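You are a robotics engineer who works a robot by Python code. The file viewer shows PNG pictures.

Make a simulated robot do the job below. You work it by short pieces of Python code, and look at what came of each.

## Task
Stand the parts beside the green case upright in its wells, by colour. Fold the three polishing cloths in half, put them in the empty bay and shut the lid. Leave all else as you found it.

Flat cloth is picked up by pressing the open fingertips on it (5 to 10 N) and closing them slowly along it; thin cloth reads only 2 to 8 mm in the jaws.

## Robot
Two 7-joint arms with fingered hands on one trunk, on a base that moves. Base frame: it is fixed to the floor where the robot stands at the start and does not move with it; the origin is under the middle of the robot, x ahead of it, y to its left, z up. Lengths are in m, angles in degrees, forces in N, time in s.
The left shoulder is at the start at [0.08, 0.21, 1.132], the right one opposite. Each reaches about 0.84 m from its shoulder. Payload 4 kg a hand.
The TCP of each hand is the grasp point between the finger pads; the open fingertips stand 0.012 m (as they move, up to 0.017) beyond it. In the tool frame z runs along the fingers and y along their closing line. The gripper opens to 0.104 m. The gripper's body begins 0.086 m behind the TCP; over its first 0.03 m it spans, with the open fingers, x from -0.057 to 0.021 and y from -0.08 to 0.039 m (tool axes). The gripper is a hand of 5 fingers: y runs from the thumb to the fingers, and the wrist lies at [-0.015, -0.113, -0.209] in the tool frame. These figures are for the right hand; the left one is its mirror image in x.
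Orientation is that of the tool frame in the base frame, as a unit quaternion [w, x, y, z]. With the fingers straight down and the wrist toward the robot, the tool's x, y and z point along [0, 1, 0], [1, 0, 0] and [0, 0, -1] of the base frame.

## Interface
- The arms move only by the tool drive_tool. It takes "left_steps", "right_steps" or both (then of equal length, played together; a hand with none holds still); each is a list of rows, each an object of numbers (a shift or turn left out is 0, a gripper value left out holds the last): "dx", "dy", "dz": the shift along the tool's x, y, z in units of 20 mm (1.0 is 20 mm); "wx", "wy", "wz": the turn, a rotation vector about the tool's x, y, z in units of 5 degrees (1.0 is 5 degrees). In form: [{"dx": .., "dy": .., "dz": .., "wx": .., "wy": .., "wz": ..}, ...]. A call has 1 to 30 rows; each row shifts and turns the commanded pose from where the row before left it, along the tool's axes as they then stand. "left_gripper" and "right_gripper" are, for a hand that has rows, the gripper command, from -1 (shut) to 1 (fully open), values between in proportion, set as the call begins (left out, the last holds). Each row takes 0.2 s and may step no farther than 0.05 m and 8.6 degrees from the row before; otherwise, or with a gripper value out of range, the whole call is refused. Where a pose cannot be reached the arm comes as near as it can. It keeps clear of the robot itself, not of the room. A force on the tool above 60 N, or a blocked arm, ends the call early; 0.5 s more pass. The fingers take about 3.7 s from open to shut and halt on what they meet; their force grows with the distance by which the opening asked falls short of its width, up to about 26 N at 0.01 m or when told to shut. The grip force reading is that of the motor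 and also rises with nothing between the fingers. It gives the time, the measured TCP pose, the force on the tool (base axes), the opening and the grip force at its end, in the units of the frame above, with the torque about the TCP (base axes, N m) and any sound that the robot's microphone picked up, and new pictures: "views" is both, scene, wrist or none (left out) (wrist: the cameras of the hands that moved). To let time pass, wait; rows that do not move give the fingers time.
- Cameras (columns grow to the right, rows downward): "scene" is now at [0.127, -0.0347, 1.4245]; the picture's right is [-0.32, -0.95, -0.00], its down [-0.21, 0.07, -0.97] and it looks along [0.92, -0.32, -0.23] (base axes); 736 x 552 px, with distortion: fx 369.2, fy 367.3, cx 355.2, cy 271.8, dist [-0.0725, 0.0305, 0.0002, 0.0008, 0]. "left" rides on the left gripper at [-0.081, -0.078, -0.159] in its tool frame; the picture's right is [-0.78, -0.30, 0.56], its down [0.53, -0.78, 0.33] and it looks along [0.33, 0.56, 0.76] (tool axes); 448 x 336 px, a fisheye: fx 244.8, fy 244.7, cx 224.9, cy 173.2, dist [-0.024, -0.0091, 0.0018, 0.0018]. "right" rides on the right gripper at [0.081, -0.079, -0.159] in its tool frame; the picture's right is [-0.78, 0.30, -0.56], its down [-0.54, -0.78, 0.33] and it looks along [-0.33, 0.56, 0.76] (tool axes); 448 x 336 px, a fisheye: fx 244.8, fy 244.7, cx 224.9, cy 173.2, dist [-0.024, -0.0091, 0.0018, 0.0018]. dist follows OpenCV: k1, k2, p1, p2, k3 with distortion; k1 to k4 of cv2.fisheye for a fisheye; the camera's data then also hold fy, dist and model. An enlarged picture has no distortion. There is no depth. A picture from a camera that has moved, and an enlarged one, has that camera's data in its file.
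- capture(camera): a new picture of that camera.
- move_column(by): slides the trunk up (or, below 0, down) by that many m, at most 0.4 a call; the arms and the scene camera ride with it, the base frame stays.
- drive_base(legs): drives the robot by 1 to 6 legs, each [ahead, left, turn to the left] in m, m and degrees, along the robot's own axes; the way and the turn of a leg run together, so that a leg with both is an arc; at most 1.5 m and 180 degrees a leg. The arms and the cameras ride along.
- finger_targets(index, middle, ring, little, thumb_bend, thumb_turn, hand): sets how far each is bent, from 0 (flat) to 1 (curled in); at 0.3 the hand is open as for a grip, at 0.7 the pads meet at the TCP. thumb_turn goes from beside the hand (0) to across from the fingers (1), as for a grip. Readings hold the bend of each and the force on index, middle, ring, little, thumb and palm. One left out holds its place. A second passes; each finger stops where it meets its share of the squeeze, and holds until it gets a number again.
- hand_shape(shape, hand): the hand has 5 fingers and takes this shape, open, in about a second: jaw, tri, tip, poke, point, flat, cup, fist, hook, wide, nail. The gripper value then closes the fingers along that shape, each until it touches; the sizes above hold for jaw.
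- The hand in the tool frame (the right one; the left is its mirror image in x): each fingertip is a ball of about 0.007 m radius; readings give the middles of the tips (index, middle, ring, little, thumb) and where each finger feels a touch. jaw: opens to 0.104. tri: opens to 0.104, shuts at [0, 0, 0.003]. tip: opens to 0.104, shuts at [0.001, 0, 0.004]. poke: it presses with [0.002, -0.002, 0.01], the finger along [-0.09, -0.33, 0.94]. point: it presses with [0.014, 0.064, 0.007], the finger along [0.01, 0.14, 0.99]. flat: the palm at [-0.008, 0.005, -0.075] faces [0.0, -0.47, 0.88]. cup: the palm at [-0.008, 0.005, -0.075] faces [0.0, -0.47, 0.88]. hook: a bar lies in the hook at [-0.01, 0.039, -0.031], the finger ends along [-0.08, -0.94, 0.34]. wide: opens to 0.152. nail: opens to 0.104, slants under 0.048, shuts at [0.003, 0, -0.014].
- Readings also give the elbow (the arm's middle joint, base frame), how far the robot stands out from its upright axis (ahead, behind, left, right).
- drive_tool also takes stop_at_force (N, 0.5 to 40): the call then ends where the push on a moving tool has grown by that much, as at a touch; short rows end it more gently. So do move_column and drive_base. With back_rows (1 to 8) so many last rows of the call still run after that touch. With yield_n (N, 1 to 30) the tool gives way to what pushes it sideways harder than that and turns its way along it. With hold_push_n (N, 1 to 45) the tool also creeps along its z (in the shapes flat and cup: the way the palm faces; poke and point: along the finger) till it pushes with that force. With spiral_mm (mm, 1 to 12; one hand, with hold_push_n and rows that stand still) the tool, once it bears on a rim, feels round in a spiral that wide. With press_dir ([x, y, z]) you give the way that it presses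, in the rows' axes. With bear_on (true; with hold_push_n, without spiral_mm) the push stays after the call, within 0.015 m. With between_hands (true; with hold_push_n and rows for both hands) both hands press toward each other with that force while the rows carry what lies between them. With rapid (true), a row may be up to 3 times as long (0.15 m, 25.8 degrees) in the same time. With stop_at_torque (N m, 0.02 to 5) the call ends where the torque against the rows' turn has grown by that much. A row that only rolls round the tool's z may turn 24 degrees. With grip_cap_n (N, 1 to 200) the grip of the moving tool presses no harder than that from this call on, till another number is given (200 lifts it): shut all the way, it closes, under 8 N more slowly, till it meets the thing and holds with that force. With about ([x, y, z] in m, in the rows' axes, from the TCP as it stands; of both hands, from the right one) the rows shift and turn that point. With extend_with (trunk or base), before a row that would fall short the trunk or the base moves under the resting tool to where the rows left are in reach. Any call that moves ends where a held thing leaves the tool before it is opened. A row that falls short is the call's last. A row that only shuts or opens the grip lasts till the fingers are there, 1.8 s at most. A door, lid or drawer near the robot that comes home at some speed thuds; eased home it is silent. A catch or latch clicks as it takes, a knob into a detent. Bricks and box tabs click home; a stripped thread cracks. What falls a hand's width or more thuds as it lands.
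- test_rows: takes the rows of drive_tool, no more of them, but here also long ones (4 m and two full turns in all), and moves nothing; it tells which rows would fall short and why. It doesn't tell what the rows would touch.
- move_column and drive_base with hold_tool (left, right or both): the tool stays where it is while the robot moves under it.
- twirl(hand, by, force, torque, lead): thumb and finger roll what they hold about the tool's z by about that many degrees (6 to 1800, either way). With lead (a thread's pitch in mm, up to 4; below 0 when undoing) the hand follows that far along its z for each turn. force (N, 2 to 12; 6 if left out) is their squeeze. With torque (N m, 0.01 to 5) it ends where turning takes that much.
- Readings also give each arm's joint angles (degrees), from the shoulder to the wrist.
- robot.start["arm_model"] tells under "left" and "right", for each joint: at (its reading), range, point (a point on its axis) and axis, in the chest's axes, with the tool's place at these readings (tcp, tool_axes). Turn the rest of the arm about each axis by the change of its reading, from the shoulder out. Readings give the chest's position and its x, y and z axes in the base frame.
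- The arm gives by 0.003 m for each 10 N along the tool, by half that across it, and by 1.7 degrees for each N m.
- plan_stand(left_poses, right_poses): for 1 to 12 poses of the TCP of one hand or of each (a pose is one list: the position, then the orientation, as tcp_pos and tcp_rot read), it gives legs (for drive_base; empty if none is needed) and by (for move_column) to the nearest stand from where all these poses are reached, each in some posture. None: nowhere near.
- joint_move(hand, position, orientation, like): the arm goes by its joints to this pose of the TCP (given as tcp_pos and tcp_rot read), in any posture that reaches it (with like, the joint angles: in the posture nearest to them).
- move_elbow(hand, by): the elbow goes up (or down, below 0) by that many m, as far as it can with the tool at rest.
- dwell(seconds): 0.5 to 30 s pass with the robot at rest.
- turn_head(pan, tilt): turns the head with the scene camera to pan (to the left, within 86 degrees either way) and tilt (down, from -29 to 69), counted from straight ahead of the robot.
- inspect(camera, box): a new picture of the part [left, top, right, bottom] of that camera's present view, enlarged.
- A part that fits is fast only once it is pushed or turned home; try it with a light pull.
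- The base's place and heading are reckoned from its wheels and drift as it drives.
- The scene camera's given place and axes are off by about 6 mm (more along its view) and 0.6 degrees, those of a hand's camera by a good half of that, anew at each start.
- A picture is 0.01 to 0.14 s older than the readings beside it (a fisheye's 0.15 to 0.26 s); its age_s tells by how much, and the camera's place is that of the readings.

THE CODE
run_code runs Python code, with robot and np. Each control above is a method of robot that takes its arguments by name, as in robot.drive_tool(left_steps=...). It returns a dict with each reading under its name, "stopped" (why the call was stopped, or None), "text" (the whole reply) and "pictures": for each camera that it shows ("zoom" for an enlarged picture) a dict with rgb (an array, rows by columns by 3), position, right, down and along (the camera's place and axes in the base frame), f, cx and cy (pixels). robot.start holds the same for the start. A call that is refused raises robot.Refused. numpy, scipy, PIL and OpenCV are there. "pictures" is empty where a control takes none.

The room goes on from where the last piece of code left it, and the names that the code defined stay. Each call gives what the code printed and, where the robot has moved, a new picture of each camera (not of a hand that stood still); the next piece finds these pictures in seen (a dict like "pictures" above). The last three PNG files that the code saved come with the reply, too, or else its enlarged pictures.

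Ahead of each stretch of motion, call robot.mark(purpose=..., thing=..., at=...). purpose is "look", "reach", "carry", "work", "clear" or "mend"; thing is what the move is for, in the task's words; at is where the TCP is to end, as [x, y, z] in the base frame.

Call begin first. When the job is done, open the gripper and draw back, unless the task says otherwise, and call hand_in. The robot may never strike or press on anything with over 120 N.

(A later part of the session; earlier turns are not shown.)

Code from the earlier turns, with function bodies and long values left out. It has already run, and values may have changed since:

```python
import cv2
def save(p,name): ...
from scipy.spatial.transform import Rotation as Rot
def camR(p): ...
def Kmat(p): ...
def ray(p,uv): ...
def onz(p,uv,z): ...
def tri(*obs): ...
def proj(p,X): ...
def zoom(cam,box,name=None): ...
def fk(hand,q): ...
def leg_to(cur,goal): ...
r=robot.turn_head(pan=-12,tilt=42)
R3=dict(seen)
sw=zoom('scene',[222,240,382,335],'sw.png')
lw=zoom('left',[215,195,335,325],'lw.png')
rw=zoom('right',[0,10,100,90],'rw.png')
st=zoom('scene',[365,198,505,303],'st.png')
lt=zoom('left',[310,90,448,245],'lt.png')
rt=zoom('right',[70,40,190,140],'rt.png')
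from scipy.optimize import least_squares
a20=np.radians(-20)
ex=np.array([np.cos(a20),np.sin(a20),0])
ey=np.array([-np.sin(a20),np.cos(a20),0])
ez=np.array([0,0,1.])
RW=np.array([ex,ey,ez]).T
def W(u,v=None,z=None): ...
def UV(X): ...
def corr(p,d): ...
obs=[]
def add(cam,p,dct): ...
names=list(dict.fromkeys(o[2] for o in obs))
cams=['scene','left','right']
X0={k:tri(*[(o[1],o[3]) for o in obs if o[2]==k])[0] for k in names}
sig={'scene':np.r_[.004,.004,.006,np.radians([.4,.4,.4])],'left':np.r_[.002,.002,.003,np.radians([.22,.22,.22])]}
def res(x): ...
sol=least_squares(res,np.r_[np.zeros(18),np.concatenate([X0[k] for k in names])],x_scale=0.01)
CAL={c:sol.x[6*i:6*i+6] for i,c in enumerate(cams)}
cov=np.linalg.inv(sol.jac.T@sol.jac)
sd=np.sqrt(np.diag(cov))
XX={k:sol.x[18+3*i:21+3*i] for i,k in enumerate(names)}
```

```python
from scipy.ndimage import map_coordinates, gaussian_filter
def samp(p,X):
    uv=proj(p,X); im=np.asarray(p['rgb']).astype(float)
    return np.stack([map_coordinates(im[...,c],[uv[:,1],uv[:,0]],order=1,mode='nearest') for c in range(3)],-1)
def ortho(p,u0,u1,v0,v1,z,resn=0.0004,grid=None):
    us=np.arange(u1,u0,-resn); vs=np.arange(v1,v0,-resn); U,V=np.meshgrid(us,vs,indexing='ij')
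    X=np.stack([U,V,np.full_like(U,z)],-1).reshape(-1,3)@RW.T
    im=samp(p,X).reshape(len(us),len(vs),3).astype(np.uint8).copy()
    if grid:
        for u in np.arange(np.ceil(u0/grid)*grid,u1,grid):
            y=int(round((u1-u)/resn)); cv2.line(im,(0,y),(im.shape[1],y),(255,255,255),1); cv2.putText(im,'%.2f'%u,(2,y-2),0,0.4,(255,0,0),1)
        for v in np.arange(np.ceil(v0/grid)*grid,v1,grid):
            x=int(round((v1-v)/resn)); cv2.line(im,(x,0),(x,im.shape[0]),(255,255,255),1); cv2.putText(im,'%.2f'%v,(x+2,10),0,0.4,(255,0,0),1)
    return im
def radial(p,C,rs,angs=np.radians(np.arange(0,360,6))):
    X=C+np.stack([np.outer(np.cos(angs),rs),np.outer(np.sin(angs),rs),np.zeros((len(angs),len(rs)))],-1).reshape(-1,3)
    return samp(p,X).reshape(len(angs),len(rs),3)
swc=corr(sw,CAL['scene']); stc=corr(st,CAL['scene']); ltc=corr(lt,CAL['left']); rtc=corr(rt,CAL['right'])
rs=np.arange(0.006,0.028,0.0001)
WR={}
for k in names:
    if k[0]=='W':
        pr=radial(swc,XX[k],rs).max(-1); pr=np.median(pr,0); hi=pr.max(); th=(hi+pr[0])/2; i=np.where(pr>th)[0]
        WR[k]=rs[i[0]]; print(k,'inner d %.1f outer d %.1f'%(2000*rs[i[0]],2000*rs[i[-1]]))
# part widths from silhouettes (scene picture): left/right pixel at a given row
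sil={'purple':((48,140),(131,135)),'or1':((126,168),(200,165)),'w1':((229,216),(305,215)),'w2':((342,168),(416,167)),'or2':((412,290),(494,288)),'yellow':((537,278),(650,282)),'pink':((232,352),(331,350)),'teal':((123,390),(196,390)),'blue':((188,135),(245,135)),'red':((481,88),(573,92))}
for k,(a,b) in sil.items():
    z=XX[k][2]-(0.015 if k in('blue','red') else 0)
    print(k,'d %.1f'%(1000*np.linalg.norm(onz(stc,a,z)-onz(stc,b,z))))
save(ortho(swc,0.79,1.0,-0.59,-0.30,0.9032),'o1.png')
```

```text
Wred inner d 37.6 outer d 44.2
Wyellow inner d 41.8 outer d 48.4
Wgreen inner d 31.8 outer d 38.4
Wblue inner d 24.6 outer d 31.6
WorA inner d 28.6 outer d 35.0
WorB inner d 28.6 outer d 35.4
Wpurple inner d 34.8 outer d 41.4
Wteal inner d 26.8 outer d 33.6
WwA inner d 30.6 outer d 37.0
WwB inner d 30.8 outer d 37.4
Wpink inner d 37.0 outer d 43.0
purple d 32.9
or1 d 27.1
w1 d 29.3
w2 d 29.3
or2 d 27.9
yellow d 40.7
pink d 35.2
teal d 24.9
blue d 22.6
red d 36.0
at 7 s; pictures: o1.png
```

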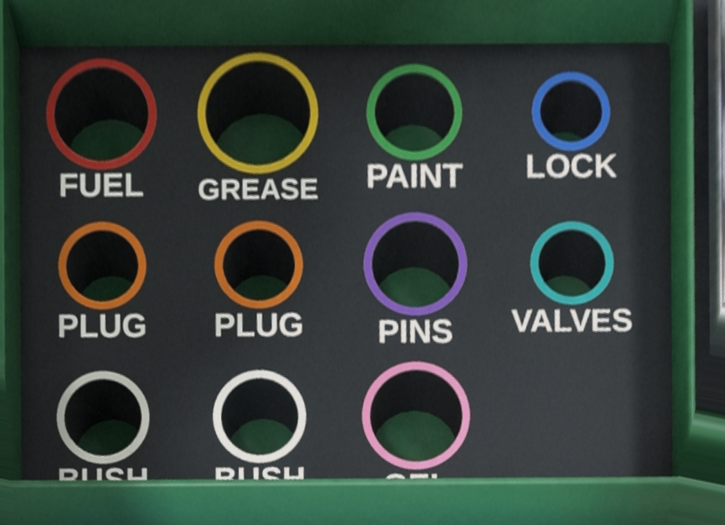

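```python
ST=dict(r)
def upd(x):
    global ST
    ST={**ST,**{k:v for k,v in x.items() if k!='pictures'}}; return x
def q2R(q): return Rot.from_quat([q[1],q[2],q[3],q[0]]).as_matrix()
def R2q(R): q=Rot.from_matrix(R).as_quat(); return [float(q[3]),float(q[0]),float(q[1]),float(q[2])]
def pose(h,s=None):
    s=s or ST; return np.array(s[h+'_tcp_pos'],float),q2R(s[h+'_tcp_rot'])
RD=np.array([[0,1,0],[1,0,0],[0,0,-1.]]).T
def Rd(yaw=0,pitch=0,roll=0):
    # yaw to the left in the shelf frame; pitch>0: fingers lean forward; roll>0: fingers lean to the left
    return RW@Rot.from_euler('z',yaw,degrees=True).as_matrix()@Rot.from_euler('y',-pitch,degrees=True).as_matrix()@Rot.from_euler('x',roll,degrees=True).as_matrix()@RD
def dense(wps,blend=0.03):
    # wps: list of (p,R); returns dense poses with rounded corners
    L=[max(np.linalg.norm(b[0]-a[0]),Rot.from_matrix(a[1].T@b[1]).magnitude()*0.33,1e-6) for a,b in zip(wps,wps[1:])]
    S=np.r_[0,np.cumsum(L)]
    def lin(s):
        i=min(np.searchsorted(S,s,side='right')-1,len(L)-1); t=(s-S[i])/L[i]; a,b=wps[i],wps[i+1]
        return a[0]+t*(b[0]-a[0]), a[1]@Rot.from_rotvec(t*Rot.from_matrix(a[1].T@b[1]).as_rotvec()).as_matrix()
    def at(s):
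        for i in range(1,len(L)):
            b=min(blend,L[i-1]/2,L[i]/2)
            if abs(s-S[i])<b:
                t=(s-S[i]+b)/(2*b); A=lin(S[i]-b); C=lin(S[i]+b); B=wps[i]
                p=(1-t)**2*A[0]+2*t*(1-t)*B[0]+t*t*C[0]
                rv=(1-t)**2*Rot.from_matrix(B[1].T@A[1]).as_rotvec()+t*t*Rot.from_matrix(B[1].T@C[1]).as_rotvec()
                return p,B[1]@Rot.from_rotvec(rv).as_matrix()
        return lin(s)
    return at,S[-1]
def prof(n,ramp=2.5):
    k=np.arange(n)+0.5; v=np.minimum(1,np.minimum(k,n-k)/ramp); return np.cumsum(v)/v.sum()
def nrows(L,step,ramp=2.5):
    n=1
    while n<30 and np.diff(np.r_[0,prof(n,ramp)]).max()*L>step: n+=1
    return n
def torows(poses):
    rows=[]
    for a,b in zip(poses,poses[1:]):
        d=a[1].T@(b[0]-a[0])/0.02; w=np.degrees(Rot.from_matrix(a[1].T@b[1]).as_rotvec())/5
        rows.append(dict(zip(['dx','dy','dz','wx','wy','wz'],[float(x) for x in np.r_[d,w]])))
    return rows
def plan(right=None,left=None,step=0.04,blend=0.03,n=None,ramp=2.5,hold=0):
    fs={h:dense([pose(h)]+[(np.array(p,float),R) for p,R in w],blend) for h,w in (('right',right),('left',left)) if w}
    n=n or nrows(max(L for f,L in fs.values()),step,ramp); out={}; global LASTP; LASTP={}
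    for h,(f,L) in fs.items():
        ps=[pose(h)]+[f(s*L) for s in prof(n,ramp)]; LASTP[h]=ps; out[h+'_steps']=torows(ps)+[{'dx':0.0}]*hold
    return out
def yawof(R):
    y=UV(R[:,1]); return np.degrees(np.arctan2(y[1],y[0]))
def show(x=None,hands=('right',)):
    s=ST; print('t',s['t'],'stopped',s.get('stopped'))
    for h in hands:
        p,R=pose(h); print(h,'uvz',UV(p),'yaw %.1f'%yawof(R),'zaxis',UV(R[:,2]),'F',UV(s[h+'_wrist_force']).round(1),'open',s[h+'_opening'],'grip',s[h+'_grip_force'],'ff',s[h+'_finger forces'],'elbow',UV(s[h+'_elbow']),'q',s[h+'_joint angles'])
    known=set(robot.start.keys())
    extra=[l for l in s['text'].split('\n') if l.split(':')[0] not in known]
    if extra: print('EXTRA',extra)
def gv(w): return float(np.clip(w/0.052-1,-1,1))
def mark(purpose,thing,at): robot.mark(purpose=purpose,thing=thing,at=[float(a) for a in at])
pl=plan(right=[(W(0.858,-0.708,1.05),Rd(0))],left=[(W(0.79,-0.13,1.08),Rd(-45))])
print(len(pl['right_steps'])); print(robot.test_rows(**pl)['text'])
```

```text
13
every row is in reach
left fingertips at the last pose, as now bent (base frame): [[0.716, -0.446, 1.078], [0.732, -0.44, 1.077], [0.748, -0.434, 1.081], [0.76, -0.425, 1.1], [0.672, -0.338, 1.079]]
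right fingertips at the last pose, as now bent (base frame): [[0.62, -0.972, 1.048], [0.615, -0.988, 1.047], [0.609, -1.004, 1.051], [0.602, -1.018, 1.07], [0.508, -0.938, 1.049]]
at 7 s; pictures: scene
```

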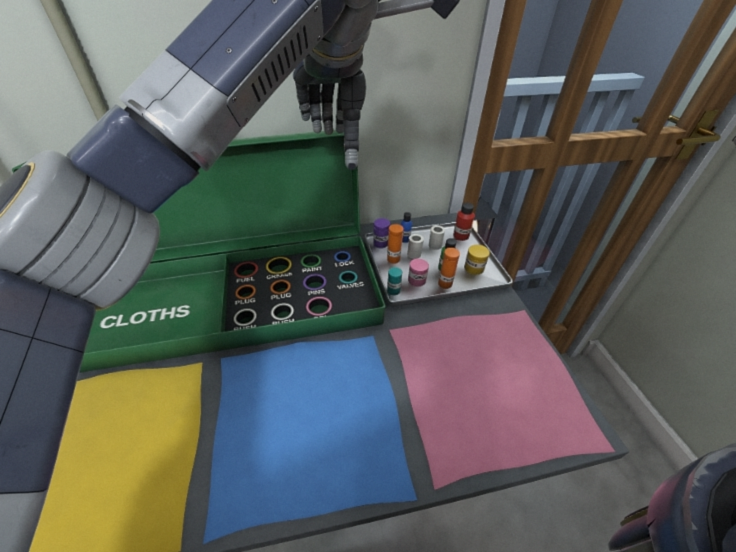

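```python
mark('reach','parts beside the green case',W(0.858,-0.68,1.04))
x=upd(robot.hand_shape(shape='tri',hand='right')); print(x['right_fingertips'],x['right_bend'])
pl=plan(right=[(W(0.858,-0.68,1.04),Rd(0))],left=[(W(0.79,-0.13,1.08),Rd(-45))])
x=upd(robot.drive_tool(**pl,right_gripper=gv(0.05))); show(hands=('right','left')); print(x['right_fingertips'],x['right_bend'])
```

```text
[[0.0094, 0.0578, 0.0027], [-0.0089, 0.0595, 0.0041], [-0.0254, -0.0077, -0.0502], [-0.0369, -0.0091, -0.0559], [0.0002, -0.0598, 0.0026]] [0.31, 0.3, 0.92, 0.92, 0.3, 0.97]
t 11.5 stopped None
right uvz [ 0.8568 -0.6793  1.0406] yaw 0.2 zaxis [-0.0016  0.0011 -1.    ] F [-0.6  0.6 -0.4] open 0.0496 grip 0.1 ff [0.1, 0.0, 0.0, 0.0, 0.0, 0.0] elbow [ 0.5358 -0.8873  1.144 ] q [53.2, 93.5, -68.6, 90.5, 71.6, -81.5, 36.2]
left uvz [ 0.7891 -0.1282  1.0801] yaw -44.7 zaxis [-0.004  -0.0049 -1.    ] F [2.3 1.5 0.1] open 0.1038 grip 0.2 ff [0.0, 0.0, 0.0, 0.1, 0.0, 0.1] elbow [0.5233 0.033  1.071 ] q [55.2, 81.2, -41.6, 82.9, 87.7, -101.8, -20.8]
EXTRA ["left joints allow a turn about the tool's z of: [60.0, -90.0]", "right joints allow a turn about the tool's z of: [80.0, -110.0]"]
[[0.009, 0.0317, 0.0043], [-0.0091, 0.0314, 0.004], [-0.0244, -0.0068, -0.0551], [-0.0361, -0.0076, -0.0619], [-0.0003, -0.0329, 0.0028]] [0.51, 0.51, 0.95, 0.96, 0.51, 1.0]
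at 12 s; pictures: scene, right, left
```

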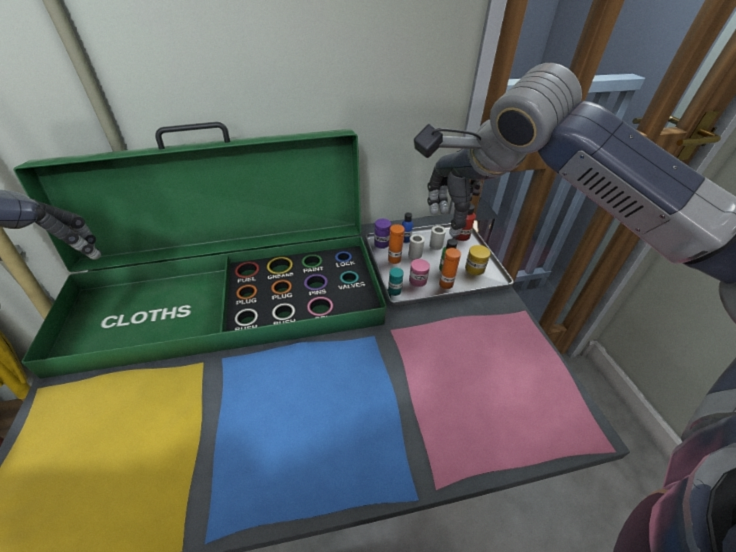

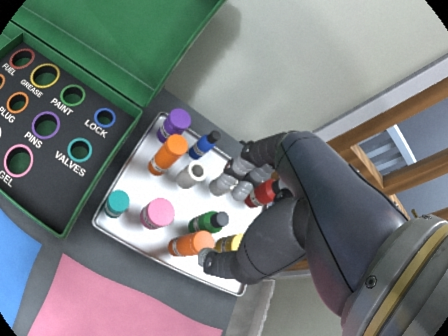

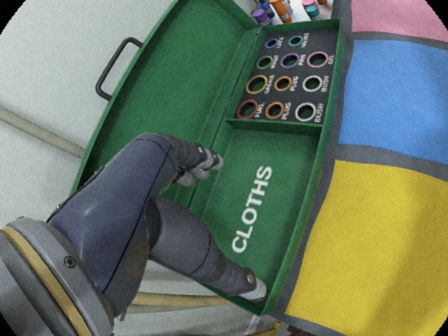

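```python
R4=dict(seen); ST4=dict(ST)
sh=zoom('scene',[395,115,545,265],'sh.png')
rt2=zoom('right',[120,100,280,260],'rt2.png')
rw2=zoom('right',[10,60,130,180],'rw2.png')
lw2=zoom('left',[235,30,335,130])
for p in (sh,rt2,rw2,lw2): print(p['f'],p['rgb'].shape)
```

```text
1309.8 (550, 736, 3)
611.1 (448, 448, 3)
429.7 (448, 448, 3)
800.5 (448, 448, 3)
at 12 s; pictures: sh.png, rt2.png, rw2.png
```

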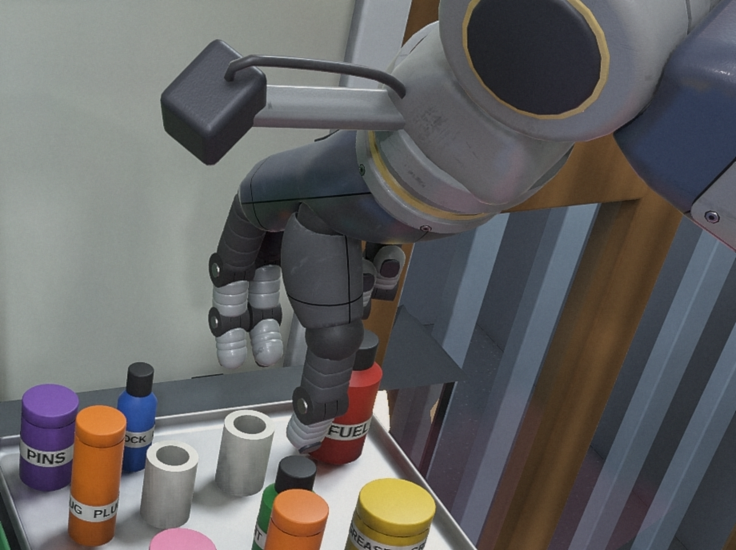

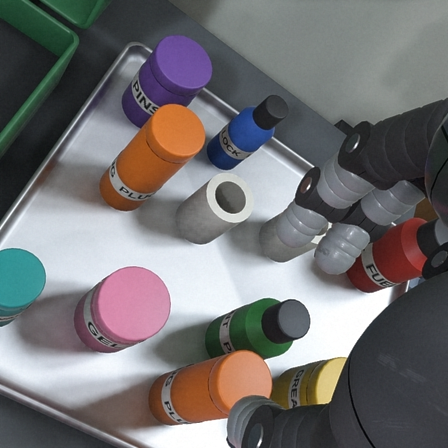

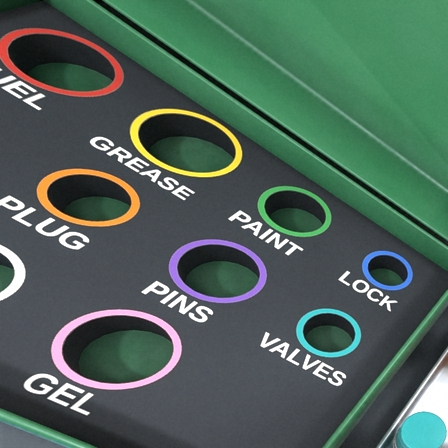

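```python
ANG=np.radians(np.arange(0,360,5))
def inimg(p,X,m=2):
    uv=proj(p,X); H,Wd=p['rgb'].shape[:2]; return (uv[:,0]>m)&(uv[:,0]<Wd-1-m)&(uv[:,1]>m)&(uv[:,1]<H-1-m)
def fitcirc(P,r0,c0,fs=0.0002,rw=0.0):
    f=lambda x: np.r_[np.linalg.norm(P-x[:2],axis=1)-x[2],rw*(x[2]-r0)]
    s=least_squares(f,np.r_[c0,r0],loss='cauchy',f_scale=fs,x_scale=0.001); e=f(s.x)[:-1]
    return s.x[:2],s.x[2],np.abs(e)<2*fs
def ringfit(p,C,rin,win=0.004):
    C=np.array(C,float); rm=rin+0.00165
    for it in range(3):
        rs=np.arange(rm-win-0.002,rm+win+0.002,0.0001); pr=radial(p,C,rs,ANG).max(-1)
        P=[]
        for a,y in zip(ANG,pr):
            e=np.array([np.cos(a),np.sin(a),0])
            if not inimg(p,[C+e*(rm+0.003)])[0]: continue
            k=np.convolve(y,np.r_[-np.ones(8)/16,np.zeros(4),np.ones(25)/25,np.zeros(4),-np.ones(8)/16],'valid'); i=k.argmax()+24
            if k.max()<25: continue
            hi=np.median(y[i-8:i+9]); lo1=y[i-24:i-18].mean(); lo2=y[i+19:i+25].mean()
            if max(lo1,lo2)>0.75*hi: continue
            a1=np.clip((y[i-24:i]-lo1)/(hi-lo1),0,1).sum(); a2=np.clip((y[i+1:i+25]-lo2)/(hi-lo2),0,1).sum()
            P.append((C+e*(rs[i]+(a2-a1)/2*0.0001))[:2])
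        if len(P)<20: return None,0,0
        c,rr,inl=fitcirc(np.array(P),rm,C[:2],rw=2); C[:2]=c; win=0.002
    return C,rr,inl.sum()
def topfit(p,C,r0,win=0.0025):
    C=np.array(C,float)
    for it in range(3):
        rs=np.arange(r0-win,r0+win,0.0001); pr=gaussian_filter(radial(p,C,rs,ANG),(0,2,0),mode='nearest')
        g=np.linalg.norm(np.gradient(pr,axis=1),axis=-1); i=g.argmax(1); E=np.c_[np.cos(ANG),np.sin(ANG),0*ANG]
        P=C+E*rs[i][:,None]; ok=inimg(p,P)&(i>1)&(i<len(rs)-2)
        if ok.sum()<20: return None,0,0
        c,rr,inl=fitcirc(P[ok,:2],r0,C[:2],rw=1); C[:2]=c; win=0.0015; r0=rr
    return C,rr,inl.sum()
RT=dict(purple=.0162,or1=.0135,or2=.0135,blue=.007,w1=.0145,w2=.0145,red=.0115,green=.0098,yellow=.020,pink=.0175,teal=.0123)
PICS=[('scene',sw),('scene',st),('left',lw),('left',lt),('right',rw),('right',rt),('right',rt2),('right',rw2),('left',lw2)]
def measure(PICS):
    obs=[]
    for j,(c,p) in enumerate(PICS):
        q=corr(p,CAL[c]); line=[]
        for k in names:
            if not inimg(q,[XX[k]],m=5)[0]: continue
            C,rr,n=ringfit(q,XX[k],WR[k]) if k[0]=='W' else topfit(q,XX[k],RT[k])
            if C is None or n<40: line.append('%s:-(%d)'%(k,n)); continue
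            obs.append((c,p,k,proj(q,C)[0])); d=UV(C-XX[k])*1000
            line.append('%s:%.1f,%.1f r%.1f n%d'%(k,d[0],d[1],rr*1000,n))
        print(j,c,' | '.join(line))
    return obs
def bundle(obs):
    global CAL,XX
    ids={}
    for c,p,k,uv in obs: ids.setdefault((c,)+tuple(np.round(p['position'],4)),len(ids))
    n0=18+3*len(names); ps=np.r_[np.full(3,0.0004),np.full(3,np.radians(0.06))]
    def res(x):
        D={c:x[6*i:6*i+6] for i,c in enumerate(cams)}; X={k:x[18+3*i:21+3*i] for i,k in enumerate(names)}
        E=x[n0:].reshape(-1,6); out=[D[c]/sig[c] for c in cams]+[(E/ps).ravel()]; cache={}
        for c,p,k,uv in obs:
            if id(p) not in cache: cache[id(p)]=corr(p,D[c]+E[ids[(c,)+tuple(np.round(p['position'],4))]])
            out.append((proj(cache[id(p)],X[k])[0]-uv)/(0.4 if k[0]=='W' else 0.9))
        zs_=np.array([X[k][2] for k in names if k[0]=='W']); out.append((zs_-zs_.mean())/0.0001)
        out.append(np.concatenate([(X[k]-XX[k])/0.02 for k in names]))
        return np.concatenate(out)
    x0=np.r_[np.concatenate([CAL[c] for c in cams]),np.concatenate([XX[k] for k in names]),np.zeros(6*len(ids))]
    sol=least_squares(res,x0,x_scale=0.01,loss='soft_l1',f_scale=2)
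    CAL={c:sol.x[6*i:6*i+6] for i,c in enumerate(cams)}; XX={k:sol.x[18+3*i:21+3*i].copy() for i,k in enumerate(names)}
    sd=np.sqrt(np.diag(np.linalg.inv(sol.jac.T@sol.jac)))
    print('cost',sol.cost,len(sol.fun))
    for c in cams: print(c,CAL[c][:3],np.degrees(CAL[c][3:]))
    for k,i in ids.items(): print(k[0],sol.x[n0:].reshape(-1,6)[i][:3]*1000,np.degrees(sol.x[n0:].reshape(-1,6)[i][3:]))
    for i,k in enumerate(names): print(k,UV(XX[k]),sd[18+3*i:21+3*i])
obs1=list(obs)
add('right',rt2,dict(purple=(184,63),or1=(177,130),blue=(274,107),w1=(231,197),green=(293,319),or2=(245,380),pink=(138,301)))
add('right',rw2,dict(Wyellow=(184,144),Wgreen=(293,211),Wblue=(387,270),WorB=(87,196),Wpurple=(217,271),Wteal=(328,332),Wpink=(115,348)))
bundle(obs)
obs2=measure(PICS)
```

```text
cost 77.79641672554816 275
scene [-0.0016  0.0022 -0.0044] [-0.5299 -0.3622 -0.1796]
left [-0.0003 -0.0015 -0.0009] [ 0.0236  0.012  -0.0127]
right [-0.0004  0.0007  0.0005] [ 0.0622 -0.1504  0.1384]
scene [-0.0154  0.021  -0.0184] [-0.01   -0.0074 -0.0039]
left [-0.0118 -0.0559 -0.0161] [ 0.0018  0.0009 -0.0009]
right [-0.0555 -0.0475 -0.0021] [-0.018  -0.0366  0.0274]
right [0.0394 0.0734 0.0106] [ 0.0227  0.025  -0.0171]
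Wred [ 0.9547 -0.3386  0.9019] [0.002  0.0017 0.0019]
Wyellow [ 0.9545 -0.4014  0.9018] [0.0019 0.0017 0.0019]
Wgreen [ 0.9554 -0.4642  0.9018] [0.0018 0.0016 0.0019]
Wblue [ 0.9565 -0.5272  0.9018] [0.0018 0.0016 0.0019]
WorA [ 0.894  -0.3389  0.9018] [0.0019 0.0017 0.0019]
WorB [ 0.8948 -0.4017  0.9018] [0.0018 0.0017 0.0019]
Wpurple [ 0.8945 -0.4647  0.9018] [0.0017 0.0016 0.0019]
Wteal [ 0.8953 -0.5276  0.9018] [0.0017 0.0016 0.0019]
WwA [ 0.8333 -0.3392  0.9018] [0.0018 0.0017 0.0019]
WwB [ 0.8332 -0.402   0.9018] [0.0017 0.0016 0.0019]
Wpink [ 0.8337 -0.4647  0.9019] [0.0017 0.0016 0.0019]
purple [ 1.0008 -0.6182  0.9398] [0.0019 0.0017 0.002 ]
or1 [ 0.945  -0.63    0.9634] [0.0018 0.0016 0.0019]
blue [ 1.005  -0.6716  0.9508] [0.0019 0.0017 0.002 ]
w1 [ 0.954  -0.6769  0.9259] [0.0018 0.0017 0.002 ]
w2 [ 0.9724 -0.7292  0.9273] [0.0019 0.0018 0.002 ]
red [ 0.9931 -0.7972  0.9625] [0.0019 0.0018 0.002 ]
green [ 0.8994 -0.724   0.9525] [0.0017 0.0016 0.0019]
or2 [ 0.8583 -0.7074  0.962 ] [0.0017 0.0016 0.0019]
yellow [ 0.8878 -0.7801  0.9305] [0.0018 0.0017 0.0019]
pink [ 0.8783 -0.6578  0.926 ] [0.0017 0.0016 0.0019]
teal [ 0.859  -0.6063  0.9334] [0.0017 0.0016 0.0019]
0 scene Wred:0.6,0.0 r20.5 n72 | Wyellow:1.3,0.1 r22.6 n72 | Wgreen:0.8,-0.1 r17.5 n72 | Wblue:0.2,0.1 r14.0 n72 | WorA:0.6,0.1 r16.0 n72 | WorB:0.3,0.0 r16.0 n72 | Wpurple:0.9,0.1 r19.0 n72 | Wteal:0.5,0.0 r15.0 n72 | WwA:0.5,0.1 r17.0 n72 | WwB:0.9,0.0 r17.0 n72 | Wpink:0.9,-0.2 r20.0 n72
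1 scene purple:0.9,0.3 r16.2 n64 | or1:1.2,-0.3 r13.4 n64 | blue:0.8,-0.7 r7.5 n56 | w1:0.9,-0.5 r14.5 n71 | w2:0.1,-0.4 r14.4 n69 | red:2.4,-2.0 r11.3 n57 | green:1.5,-1.1 r9.3 n58 | or2:1.0,-0.8 r13.4 n54 | yellow:0.0,-0.1 r19.7 n56 | pink:-0.9,0.2 r17.3 n65 | teal:0.6,-0.1 r12.3 n60
2 left Wred:-(31) | Wyellow:1.3,0.9 r22.6 n72 | Wgreen:0.9,0.7 r17.5 n72 | Wblue:0.2,0.9 r14.0 n72 | WorA:-(0) | WorB:-0.0,0.7 r16.0 n54 | Wpurple:0.7,0.7 r19.0 n72 | Wteal:0.3,0.7 r15.1 n72 | WwA:-0.0,0.6 r17.0 n72 | WwB:0.6,0.5 r17.1 n41 | Wpink:0.5,0.3 r20.0 n72
3 left Wteal:0.5,0.7 r15.1 n40 | purple:1.7,0.8 r16.3 n56 | or1:1.5,0.4 r13.3 n59 | blue:1.2,0.5 r7.3 n46 | w1:1.3,0.1 r14.5 n71 | w2:1.8,-0.1 r14.5 n65 | red:1.8,-0.7 r11.0 n71 | green:0.5,-0.1 r9.5 n62 | or2:-0.4,0.3 r13.3 n63 | yellow:1.1,0.4 r19.7 n69 | pink:-0.1,0.6 r17.4 n58 | teal:0.8,0.5 r12.4 n68
4 right Wred:-(0) | Wyellow:2.9,0.1 r22.6 n61 | Wgreen:-(39) | Wblue:-(22) | WorA:2.1,0.0 r15.9 n70 | WorB:1.6,-0.0 r16.0 n66 | Wpurple:-(39) | Wteal:1.5,0.0 r15.0 n49 | WwA:1.7,-0.2 r17.0 n72 | WwB:2.1,-0.3 r17.0 n72 | Wpink:1.8,-0.4 r20.0 n72 | purple:-(31) | or1:1.4,-0.5 r13.6 n45 | w1:1.7,-0.5 r14.8 n41 | teal:1.2,-0.7 r12.6 n42
5 right Wblue:1.4,-0.0 r14.0 n72 | Wteal:1.3,-0.2 r15.1 n55 | purple:1.8,-0.5 r16.4 n67 | or1:1.6,-0.9 r13.5 n67 | blue:1.4,-0.6 r7.5 n62 | w1:1.5,-0.8 r14.6 n69 | w2:1.0,-1.7 r14.6 n67 | red:1.6,-1.0 r11.8 n53 | green:0.7,-0.2 r9.7 n61 | or2:0.1,0.3 r13.3 n63 | yellow:0.1,-0.8 r19.7 n69 | pink:-0.4,-0.5 r17.2 n63 | teal:1.0,-0.5 r12.4 n64
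6 right purple:0.7,-0.1 r16.1 n71 | or1:0.6,-0.4 r13.2 n68 | blue:0.2,-0.5 r7.4 n58 | w1:0.5,-0.4 r14.4 n70 | w2:-(24) | green:0.1,-0.4 r9.2 n55 | or2:-0.7,0.3 r13.2 n54 | yellow:-(39) | pink:-0.7,0.4 r17.2 n65 | teal:0.5,-0.3 r12.2 n42
7 right Wred:1.2,-0.9 r20.5 n60 | Wyellow:1.7,-0.7 r22.6 n72 | Wgreen:1.1,-0.7 r17.5 n72 | Wblue:0.3,-0.2 r14.0 n72 | WorB:0.6,-0.9 r16.0 n72 | Wpurple:1.1,-0.5 r19.0 n72 | Wteal:0.5,-0.4 r15.0 n72 | Wpink:1.1,-0.9 r20.0 n72 | teal:-(37)
8 left Wred:2.8,2.8 r20.6 n72 | Wyellow:3.5,2.8 r22.6 n72 | Wgreen:3.2,2.6 r17.6 n72 | Wblue:2.7,2.7 r14.0 n72 | WorA:2.4,2.7 r16.0 n72 | WorB:2.2,2.5 r16.0 n72 | Wpurple:3.0,2.6 r19.0 n72 | Wteal:2.7,2.6 r15.0 n72 | WwA:2.0,2.5 r17.0 n72 | WwB:2.6,2.4 r17.1 n72 | Wpink:2.7,2.2 r20.0 n72
at 12 s; pictures: none, as the robot has not moved
```

```python
bundle(obs2); obs2=measure(PICS); bundle(obs2)
# finger links in the tool frame from scene + right-hand camera
p,R=pose('right'); shc=corr(sh,CAL['scene']); rc=corr(rt2,CAL['right'])
tips=np.array(ST['right_fingertips'])@R.T+p
print(proj(shc,tips).round(0)); print(proj(rc,tips).round(0))
for k,a,b in (('index DIP (left side)',(214,320),(310,185)),('index PIP (left side)',(216,268),(357,143)),('thumb IP',(303,405),(255,437))):
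    X,e=tri((shc,a),(rc,b)); print(k,(X-p)@R,e)
```

```text
cost 4.892855346365401 311
scene [-0.0016  0.0041 -0.0029] [-0.3469 -0.4095 -0.0836]
left [-0.0002 -0.0022  0.0005] [0.1275 0.084  0.1195]
right [-0.0002 -0.0011  0.0004] [-0.0424 -0.154   0.0476]
scene [-0.0161  0.0365 -0.0123] [-0.0072 -0.0082 -0.0019]
left [-0.0755  0.0249 -0.0046] [-0.0039 -0.0198 -0.0028]
right [ 0.0454  0.0402 -0.0624] [-0.0008 -0.0067 -0.0157]
right [-0.052  -0.0838  0.0691] [-0.0024 -0.0042  0.0193]
left [ 0.0693 -0.1032  0.014 ] [0.0131 0.0263 0.0115]
Wred [ 0.9575 -0.3379  0.9008] [0.001  0.001  0.0017]
Wyellow [ 0.9578 -0.4008  0.9008] [0.001  0.001  0.0017]
Wgreen [ 0.9581 -0.4638  0.9008] [0.0011 0.001  0.0017]
Wblue [ 0.9585 -0.5267  0.9008] [0.0011 0.001  0.0017]
WorA [ 0.8964 -0.3382  0.9008] [0.001  0.001  0.0017]
WorB [ 0.8967 -0.4012  0.9008] [0.0011 0.001  0.0017]
Wpurple [ 0.897  -0.4641  0.9008] [0.0011 0.001  0.0017]
Wteal [ 0.8974 -0.527   0.9008] [0.0012 0.001  0.0017]
WwA [ 0.8354 -0.3385  0.9008] [0.0011 0.0011 0.0017]
WwB [ 0.8357 -0.4015  0.9008] [0.0011 0.0011 0.0017]
Wpink [ 0.836  -0.4644  0.9008] [0.0011 0.0011 0.0017]
purple [ 1.0041 -0.6178  0.9382] [0.0014 0.0011 0.0018]
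or1 [ 0.9479 -0.63    0.9621] [0.0013 0.0011 0.0018]
blue [ 1.0071 -0.6718  0.9501] [0.0015 0.0012 0.0019]
w1 [ 0.9565 -0.6771  0.9247] [0.0014 0.0012 0.0018]
w2 [ 0.9758 -0.7301  0.9248] [0.0016 0.0013 0.0019]
red [ 0.9951 -0.7979  0.9627] [0.0016 0.0014 0.0019]
green [ 0.9007 -0.724   0.9525] [0.0014 0.0012 0.0018]
or2 [ 0.8588 -0.7068  0.9623] [0.0014 0.0012 0.0017]
yellow [ 0.89   -0.7804  0.9284] [0.0015 0.0013 0.0018]
pink [ 0.8795 -0.6575  0.9241] [0.0013 0.0011 0.0018]
teal [ 0.8612 -0.606   0.932 ] [0.0013 0.0011 0.0017]
0 scene Wred:0.2,-0.1 r20.5 n72 | Wyellow:0.2,-0.1 r22.6 n72 | Wgreen:0.2,-0.2 r17.6 n72 | Wblue:0.2,-0.2 r14.0 n72 | WorA:0.2,-0.1 r16.0 n72 | WorB:0.2,-0.1 r16.0 n72 | Wpurple:0.2,-0.1 r19.1 n72 | Wteal:0.2,-0.2 r15.1 n72 | WwA:0.2,-0.1 r17.0 n72 | WwB:0.1,-0.1 r17.1 n72 | Wpink:0.1,-0.1 r20.1 n72
1 scene purple:0.2,-0.1 r16.3 n64 | or1:0.2,-0.2 r13.4 n62 | blue:0.1,-0.2 r7.5 n57 | w1:0.2,-0.2 r14.5 n71 | w2:0.2,-0.2 r14.5 n69 | red:0.3,-0.3 r11.3 n59 | green:0.2,-0.1 r9.3 n61 | or2:0.3,-0.2 r13.3 n55 | yellow:0.2,-0.2 r19.7 n61 | pink:0.1,-0.2 r17.3 n63 | teal:0.2,-0.1 r12.3 n61
2 left Wred:-(31) | Wyellow:-0.1,-0.3 r22.6 n72 | Wgreen:-0.1,-0.3 r17.5 n72 | Wblue:-0.2,-0.3 r14.0 n72 | WorA:-(0) | WorB:-0.0,-0.3 r16.0 n55 | Wpurple:-0.1,-0.2 r19.0 n72 | Wteal:-0.1,-0.2 r15.1 n72 | WwA:0.0,-0.2 r17.0 n72 | WwB:0.0,-0.2 r17.1 n41 | Wpink:-0.1,-0.2 r20.1 n72
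3 left Wteal:0.0,-0.2 r15.1 n40 | purple:-0.1,-0.3 r16.3 n58 | or1:-0.0,-0.1 r13.4 n60 | blue:0.1,0.0 r7.3 n47 | w1:-0.1,-0.3 r14.5 n72 | w2:-0.0,-0.3 r14.5 n66 | red:-0.0,-0.2 r11.0 n72 | green:-0.1,-0.3 r9.5 n61 | or2:-0.0,-0.3 r13.3 n63 | yellow:-0.1,-0.2 r19.8 n68 | pink:0.1,-0.2 r17.4 n59 | teal:0.0,-0.0 r12.4 n68
4 right Wred:-(0) | Wyellow:0.3,0.1 r22.6 n62 | Wgreen:-(39) | Wblue:-(23) | WorA:0.3,0.0 r15.9 n70 | WorB:0.3,0.1 r16.0 n65 | Wpurple:-(37) | Wteal:0.4,0.2 r15.0 n48 | WwA:0.3,-0.1 r17.0 n72 | WwB:0.3,-0.0 r17.0 n72 | Wpink:0.3,0.0 r20.0 n72 | purple:-(33) | or1:0.0,0.3 r13.6 n47 | w1:0.5,0.3 r14.8 n41 | teal:0.4,-0.1 r12.6 n44
5 right Wblue:0.3,0.0 r14.0 n72 | Wteal:0.2,-0.1 r15.1 n55 | purple:0.1,-0.0 r16.4 n67 | or1:0.2,-0.1 r13.5 n66 | blue:0.1,0.1 r7.5 n64 | w1:0.2,-0.0 r14.6 n69 | w2:0.2,-0.0 r14.6 n64 | red:-0.1,-0.0 r11.7 n55 | green:-0.2,0.0 r9.7 n63 | or2:-0.1,-0.0 r13.3 n62 | yellow:0.1,-0.0 r19.8 n69 | pink:0.1,0.1 r17.3 n65 | teal:0.2,-0.0 r12.4 n63
6 right purple:-0.1,-0.1 r16.3 n71 | or1:-0.0,-0.1 r13.3 n68 | blue:0.1,-0.1 r7.5 n60 | w1:-0.0,-0.2 r14.5 n70 | w2:-(26) | green:0.1,-0.3 r9.3 n57 | or2:-0.0,-0.1 r13.2 n54 | yellow:-(37) | pink:-0.1,-0.1 r17.3 n66 | teal:-0.1,-0.2 r12.3 n41
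7 right Wred:-0.2,-0.1 r20.6 n61 | Wyellow:-0.1,-0.1 r22.6 n72 | Wgreen:-0.1,-0.0 r17.6 n72 | Wblue:-0.1,-0.0 r14.0 n72 | WorB:-0.2,-0.1 r16.0 n72 | Wpurple:-0.1,-0.1 r19.1 n72 | Wteal:-0.1,-0.1 r15.1 n72 | Wpink:-0.1,-0.1 r20.1 n72 | teal:-(38)
8 left Wred:0.3,0.2 r20.6 n72 | Wyellow:0.3,0.2 r22.7 n72 | Wgreen:0.4,0.2 r17.6 n72 | Wblue:0.4,0.2 r14.0 n72 | WorA:0.2,0.2 r16.0 n72 | WorB:0.3,0.2 r16.0 n72 | Wpurple:0.3,0.2 r19.0 n72 | Wteal:0.3,0.2 r15.0 n72 | WwA:0.2,0.2 r17.0 n72 | WwB:0.2,0.2 r17.1 n72 | Wpink:0.3,0.2 r20.1 n72
cost 4.712223336256943 311
scene [-0.0016  0.0042 -0.0026] [-0.3442 -0.416  -0.085 ]
left [-0.0001 -0.0022  0.0007] [0.1258 0.0811 0.1139]
right [-0.0002 -0.0012  0.0006] [-0.0398 -0.1532  0.0427]
scene [-0.0155  0.037  -0.0113] [-0.0071 -0.0083 -0.0019]
left [-0.0666  0.0085 -0.0028] [-0.0017 -0.0187 -0.0044]
right [ 0.045   0.0358 -0.0606] [-0.0008 -0.0059 -0.0152]
right [-0.0532 -0.0817  0.0713] [-0.0021 -0.0049  0.0185]
left [ 0.0625 -0.0871  0.016 ] [0.0108 0.0249 0.0126]
Wred [ 0.9576 -0.3379  0.9006] [0.001  0.001  0.0017]
Wyellow [ 0.9579 -0.4008  0.9006] [0.001  0.001  0.0017]
Wgreen [ 0.9583 -0.4638  0.9006] [0.0011 0.001  0.0017]
Wblue [ 0.9586 -0.5267  0.9006] [0.0011 0.001  0.0017]
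WorA [ 0.8966 -0.3382  0.9006] [0.001  0.001  0.0017]
WorB [ 0.8969 -0.4012  0.9006] [0.0011 0.001  0.0017]
Wpurple [ 0.8971 -0.4641  0.9006] [0.0011 0.001  0.0017]
Wteal [ 0.8975 -0.5271  0.9006] [0.0012 0.001  0.0017]
WwA [ 0.8355 -0.3386  0.9006] [0.0011 0.0011 0.0017]
WwB [ 0.8358 -0.4015  0.9006] [0.0011 0.0011 0.0017]
Wpink [ 0.8362 -0.4644  0.9006] [0.0011 0.0011 0.0017]
purple [ 1.0043 -0.6178  0.9381] [0.0014 0.0011 0.0018]
or1 [ 0.9481 -0.63    0.9619] [0.0013 0.0011 0.0018]
blue [ 1.0072 -0.6718  0.9499] [0.0015 0.0012 0.0019]
w1 [ 0.9567 -0.6771  0.9246] [0.0014 0.0012 0.0018]
w2 [ 0.976  -0.7302  0.9246] [0.0016 0.0013 0.0019]
red [ 0.9953 -0.7979  0.9625] [0.0016 0.0014 0.0019]
green [ 0.9009 -0.724   0.9523] [0.0014 0.0012 0.0018]
or2 [ 0.8589 -0.7068  0.9622] [0.0014 0.0012 0.0017]
yellow [ 0.8902 -0.7804  0.9282] [0.0015 0.0013 0.0018]
pink [ 0.8797 -0.6575  0.9239] [0.0013 0.0011 0.0018]
teal [ 0.8613 -0.606   0.9318] [0.0013 0.0011 0.0017]
[[231. 354.]
 [268. 349.]
 [359. 274.]
 [389. 257.]
 [304. 429.]]
[[294. 228.]
 [335. 256.]
 [483. 350.]
 [537. 370.]
 [254. 426.]]
index DIP (left side) [ 0.0158  0.0399 -0.0099] [0.0003, 0.0003]
index PIP (left side) [ 0.0175  0.0431 -0.0352] [0.0002, 0.0002]
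thumb IP [ 0.0076 -0.0405 -0.0161] [0.0005, 0.0005]
at 12 s; pictures: none, as the robot has not moved
```

```python
sc1=zoom('scene',[0,110,400,410],'sc1.png')
lc1=zoom('left',[120,0,360,240],'lc1.png')
rc1=zoom('right',[30,60,190,250],'rc1.png')
stc=corr(st,CAL['scene'])
for k,uv,rr in (('or2',(418,474),.0133),('pink',(271,461),.0173),('teal',(150,508),.0123),('w1',(256,319),.0145),('or1',(149,344),.0133),('yellow',(566,403),.0197)):
    o,d=ray(stc,uv); hd=np.linalg.norm((XX[k]-o)[:2])-rr; z=o[2]+d[2]*hd/np.linalg.norm(d[:2]); print(k,'bottom z %.4f h %.4f'%(z,XX[k][2]-z))
```

```text
or2 bottom z 0.8851 h 0.0771
pink bottom z 0.8853 h 0.0387
teal bottom z 0.8848 h 0.0470
w1 bottom z 0.8829 h 0.0416
or1 bottom z 0.8844 h 0.0775
yellow bottom z 0.8833 h 0.0449
at 12 s; pictures: sc1.png, lc1.png, rc1.png
```

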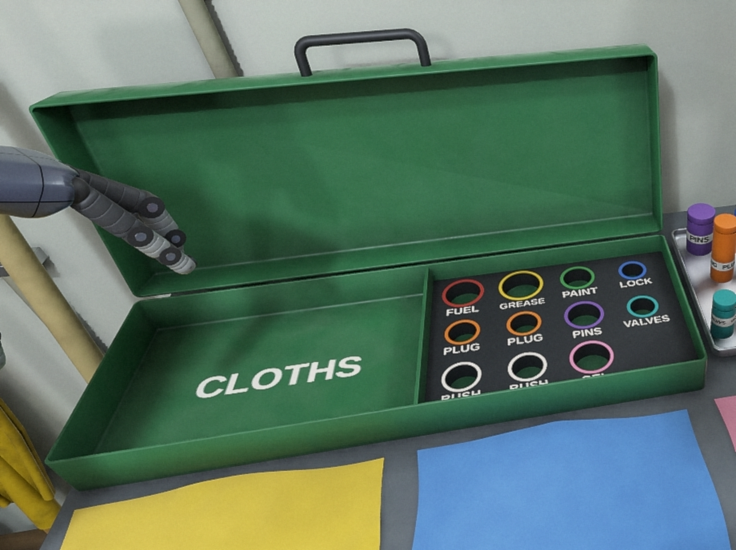

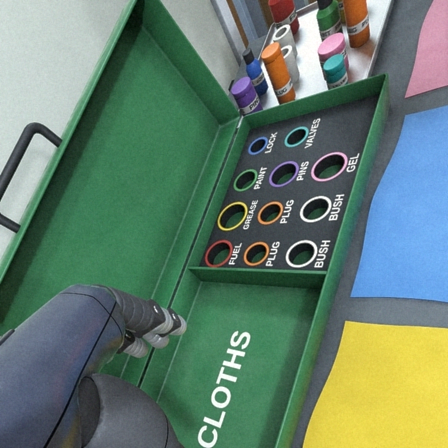

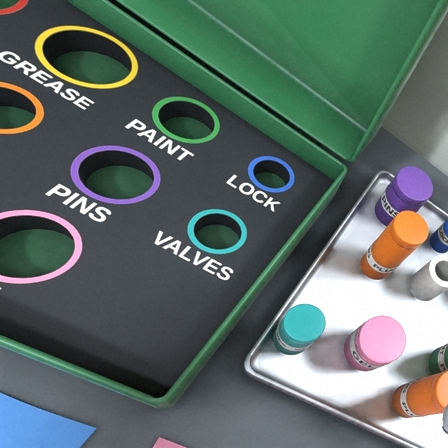

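```python
a=corr(sc1,CAL['scene']); b=corr(lc1,CAL['left']); c=corr(rc1,CAL['right']); L3=corr(R3['left'],CAL['left'])
for k,o in {'rim FR':[(a,(706,360)),(b,(386,74)),(c,(163,406))],'rim BR':[(a,(662,232)),(b,(241,116)),(c,(346,167))],
 'div back':[(a,(429,268)),(b,(190,268))],'div front':[(a,(419,403)),(b,(328,272))],
 'lid TR rim':[(a,(657,53)),(L3,(235,92))],'lid BR rim':[(a,(662,228)),(b,(240,113)),(c,(350,160))],
 'handle R corner':[(a,(419,34)),(b,(32,127))],'handle R foot':[(a,(425,65)),(b,(59,141))],
 'cloth Bbr':[(a,(688,410)),(b,(406,114)),(c,(96,428))],'cloth Pbl':[(a,(715,399)),(b,(405,97)),(c,(159,437))],'cloth Bbl':[(a,(417,450)),(b,(351,297))],'cloth Ybr':[(a,(384,458)),(b,(345,321))]}.items():
    X,e=tri(*o); print(k,UV(X),e)
for k,uv,z in (('rim FL',(46,460),0.924),('rim BL',(138,301),0.924),('foot FL',(76,489),0.879),('bay floor BL',(156,330),0.882),('bay floor BR',(422,294),0.882)):
    print(k,UV(onz(a,uv,z)))
```

```text
rim FR [ 0.7919 -0.5694  0.9209] [0.0007, 0.0013, 0.0018]
rim BR [ 0.9898 -0.5673  0.9245] [0.0011, 0.0017, 0.0024]
div back [ 0.9858 -0.3041  0.9172] [0.0011, 0.0011]
div front [ 0.7925 -0.306   0.9194] [0.0017, 0.0017]
lid TR rim [ 1.0615 -0.571   1.1108] [0.0069, 0.0069]
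lid BR rim [ 0.9908 -0.5675  0.9302] [0.0007, 0.0003, 0.0005]
handle R corner [ 1.0623 -0.3429  1.1435] [0.0008, 0.0008]
handle R foot [ 1.0463 -0.3439  1.1196] [0.0007, 0.0007]
cloth Bbr [ 0.7698 -0.5467  0.8797] [0.0007, 0.0002, 0.0007]
cloth Pbl [ 0.7766 -0.5753  0.88  ] [0.0005, 0.0001, 0.0004]
cloth Bbl [ 0.7727 -0.2965  0.8804] [0.0007, 0.0007]
cloth Ybr [ 0.7717 -0.2677  0.8786] [0.0002, 0.0002]
rim FL [ 0.7907 -0.0137  0.924 ]
rim BL [ 0.9842 -0.0146  0.924 ]
foot FL [ 0.7918 -0.0106  0.879 ]
bay floor BL [ 0.9842 -0.0113  0.882 ]
bay floor BR [ 0.9867 -0.2883  0.882 ]
at 12 s; pictures: none, as the robot has not moved
```

```python
PR=dict(purple=.0165,or1=.0135,or2=.0135,blue=.0115,w1=.0145,w2=.0145,red=.018,green=.015,yellow=.020,pink=.0175,teal=.0125)
ZB=0.883
GD={k:0.006 for k in PR}; GD.update(blue=0.026,red=0.026,green=0.026,or1=0.010,or2=0.010,purple=0.008,teal=0.007)
def handpts(w):
    t=w/2+0.007; d=0.040+(w-0.05)*0.42; pp=0.043+(w-0.05)*0.25; out=[]
    def seg(a,b,ra,rb,n=4):
        for s in np.linspace(0,1,n): out.append(np.r_[np.array(a)*(1-s)+np.array(b)*s,ra*(1-s)+rb*s])
    for x in (0.009,-0.009):
        seg([x,t,.004],[x,d,-.010],.007,.008); seg([x,d,-.010],[x,pp,-.035],.008,.009); seg([x,pp,-.035],[x,.03,-.08],.009,.011)
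    seg([0,-t-.001,.003],[0,-d-.001,-.016],.008,.0095); seg([0,-d-.001,-.016],[0,-pp,-.045],.0095,.012); seg([0,-pp,-.045],[0,-.04,-.08],.012,.018)
    for x in (-.026,-.042):
        seg([x,-.007,-.055],[x,.003,-.043],.007,.008,2); seg([x,.003,-.043],[x,.025,-.043],.008,.009); seg([x,.025,-.043],[x,.028,-.08],.009,.011)
    return np.array(out)
def dcyl(P,c,rr,zt):
    a=np.linalg.norm(P[:,:2]-c[:2],axis=1)-rr; b=P[:,2]-zt
    return np.where((a>0)&(b>0),np.hypot(a,b),np.maximum(a,b))
def dbox(P,lo,hi):
    q=np.maximum(np.array(lo)-P,P-np.array(hi)); return np.linalg.norm(np.maximum(q,0),axis=1)+np.minimum(q.max(1),0)
la=np.radians(12); RL=np.array([[np.cos(la),0,np.sin(la)],[0,1,0],[-np.sin(la),0,np.cos(la)]]); HG=np.array([0.99,0,0.927])
def dcase(P):
    ds=[dbox(P,[.790,-.570,.87],[.795,-.012,.923]),dbox(P,[.985,-.570,.87],[.990,-.012,.923]),dbox(P,[.79,-.570,.87],[.99,-.565,.923]),dbox(P,[.79,-.308,.87],[.99,-.302,.921])]
    Q=(P-HG)@RL
    ds+=[dbox(Q,[0,-.57,0],[.055,-.565,.2]),dbox(Q,[0,-.57,0],[.055,-.012,.004]),dbox(Q,[.048,-.57,0],[.055,-.012,.2]),dbox(Q,[0,-.57,.195],[.055,-.012,.2])]
    return np.min(ds,0)
YAWS=np.arange(-60,91,5); SH=UV(np.array(ST['chest position'])+np.array(ST['chest axes']).T@np.array([0.0773,-0.2079,0.0007])); print(SH)
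def handat(c,z,yaw,w):
    H=handpts(w); R=RW.T@Rd(yaw); p=np.r_[c[:2],z]; return H[:,:3]@R.T+p,H[:,3],np.linalg.norm(p+R@np.array([-.015,-.113,-.209])+[0,0,0.04]-SH)
PK=list(PR); PU={k:UV(XX[k]) for k in names}
def tables(k,c,others,w):
    fix=[];oth=[]
    for y in YAWS:
        P,rad,reach=handat(c,PU[k][2]-GD[k],y,w); f=(dcase(P)-rad).min()
        fix.append(f if reach<0.575 else -1); oth.append([(dcyl(P,oc,PR[o],PU[o][2])-rad).min() if o!=k else 1 for o,oc in others])
    return np.array(fix),np.array(oth)
best=None
for wm in ({'or1':'WorA','or2':'WorB','w1':'WwA','w2':'WwB'},):
    WM={k:wm.get(k,'W'+k) for k in PK}
    TP={k:tables(k,PU[k],[(o,PU[o]) for o in PK],2*PR[k]+0.014) for k in PK}
    TW={k:tables(k,PU[WM[k]],[(o,PU[WM[o]]) for o in PK],2*PR[k]+0.010) for k in PK}
    def opt(T,idx):
        cl=T[0] if not idx else np.minimum(T[0],T[1][:,idx].min(1))
        cost=np.maximum(0.012-cl,0)**2*1e5+((YAWS-15)/60.)**2; i=cost.argmin(); return cost[i],YAWS[i],cl[i]
    dp={0:(0,[])}
    for m in range(2**11-1):
        c0,seq=dp[m]; done=[i for i in range(11) if m>>i&1]; rem=[i for i in range(11) if not m>>i&1]
        for i in rem:
            a=opt(TP[PK[i]],rem); b=opt(TW[PK[i]],done); cc=c0+a[0]+b[0]; m2=m|1<<i
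            if m2 not in dp or cc<dp[m2][0]: dp[m2]=(cc,seq+[(PK[i],int(a[1]),round(a[2]*1000,1),int(b[1]),round(b[2]*1000,1))])
    print(dp[2**11-1][0]); [print(s) for s in dp[2**11-1][1]]
```

```text
[ 0.3697 -0.6343  1.1327]
65.74762626814852
('or1', 10, np.float64(10.3), 15, np.float64(23.8))
('purple', 15, np.float64(16.0), 15, np.float64(44.6))
('yellow', 15, np.float64(21.7), 65, np.float64(-3.1))
('red', 15, np.float64(48.8), 55, np.float64(1.8))
('green', 30, np.float64(13.4), 70, np.float64(1.6))
('pink', 20, np.float64(12.3), 55, np.float64(12.0))
('w2', 15, np.float64(19.2), 50, np.float64(11.0))
('or2', 15, np.float64(55.9), 15, np.float64(17.5))
('teal', 15, np.float64(12.5), 15, np.float64(22.5))
('blue', -35, np.float64(11.7), 70, np.float64(1.6))
('w1', 15, np.float64(78.7), -35, np.float64(4.5))
at 12 s; pictures: none, as the robot has not moved
```

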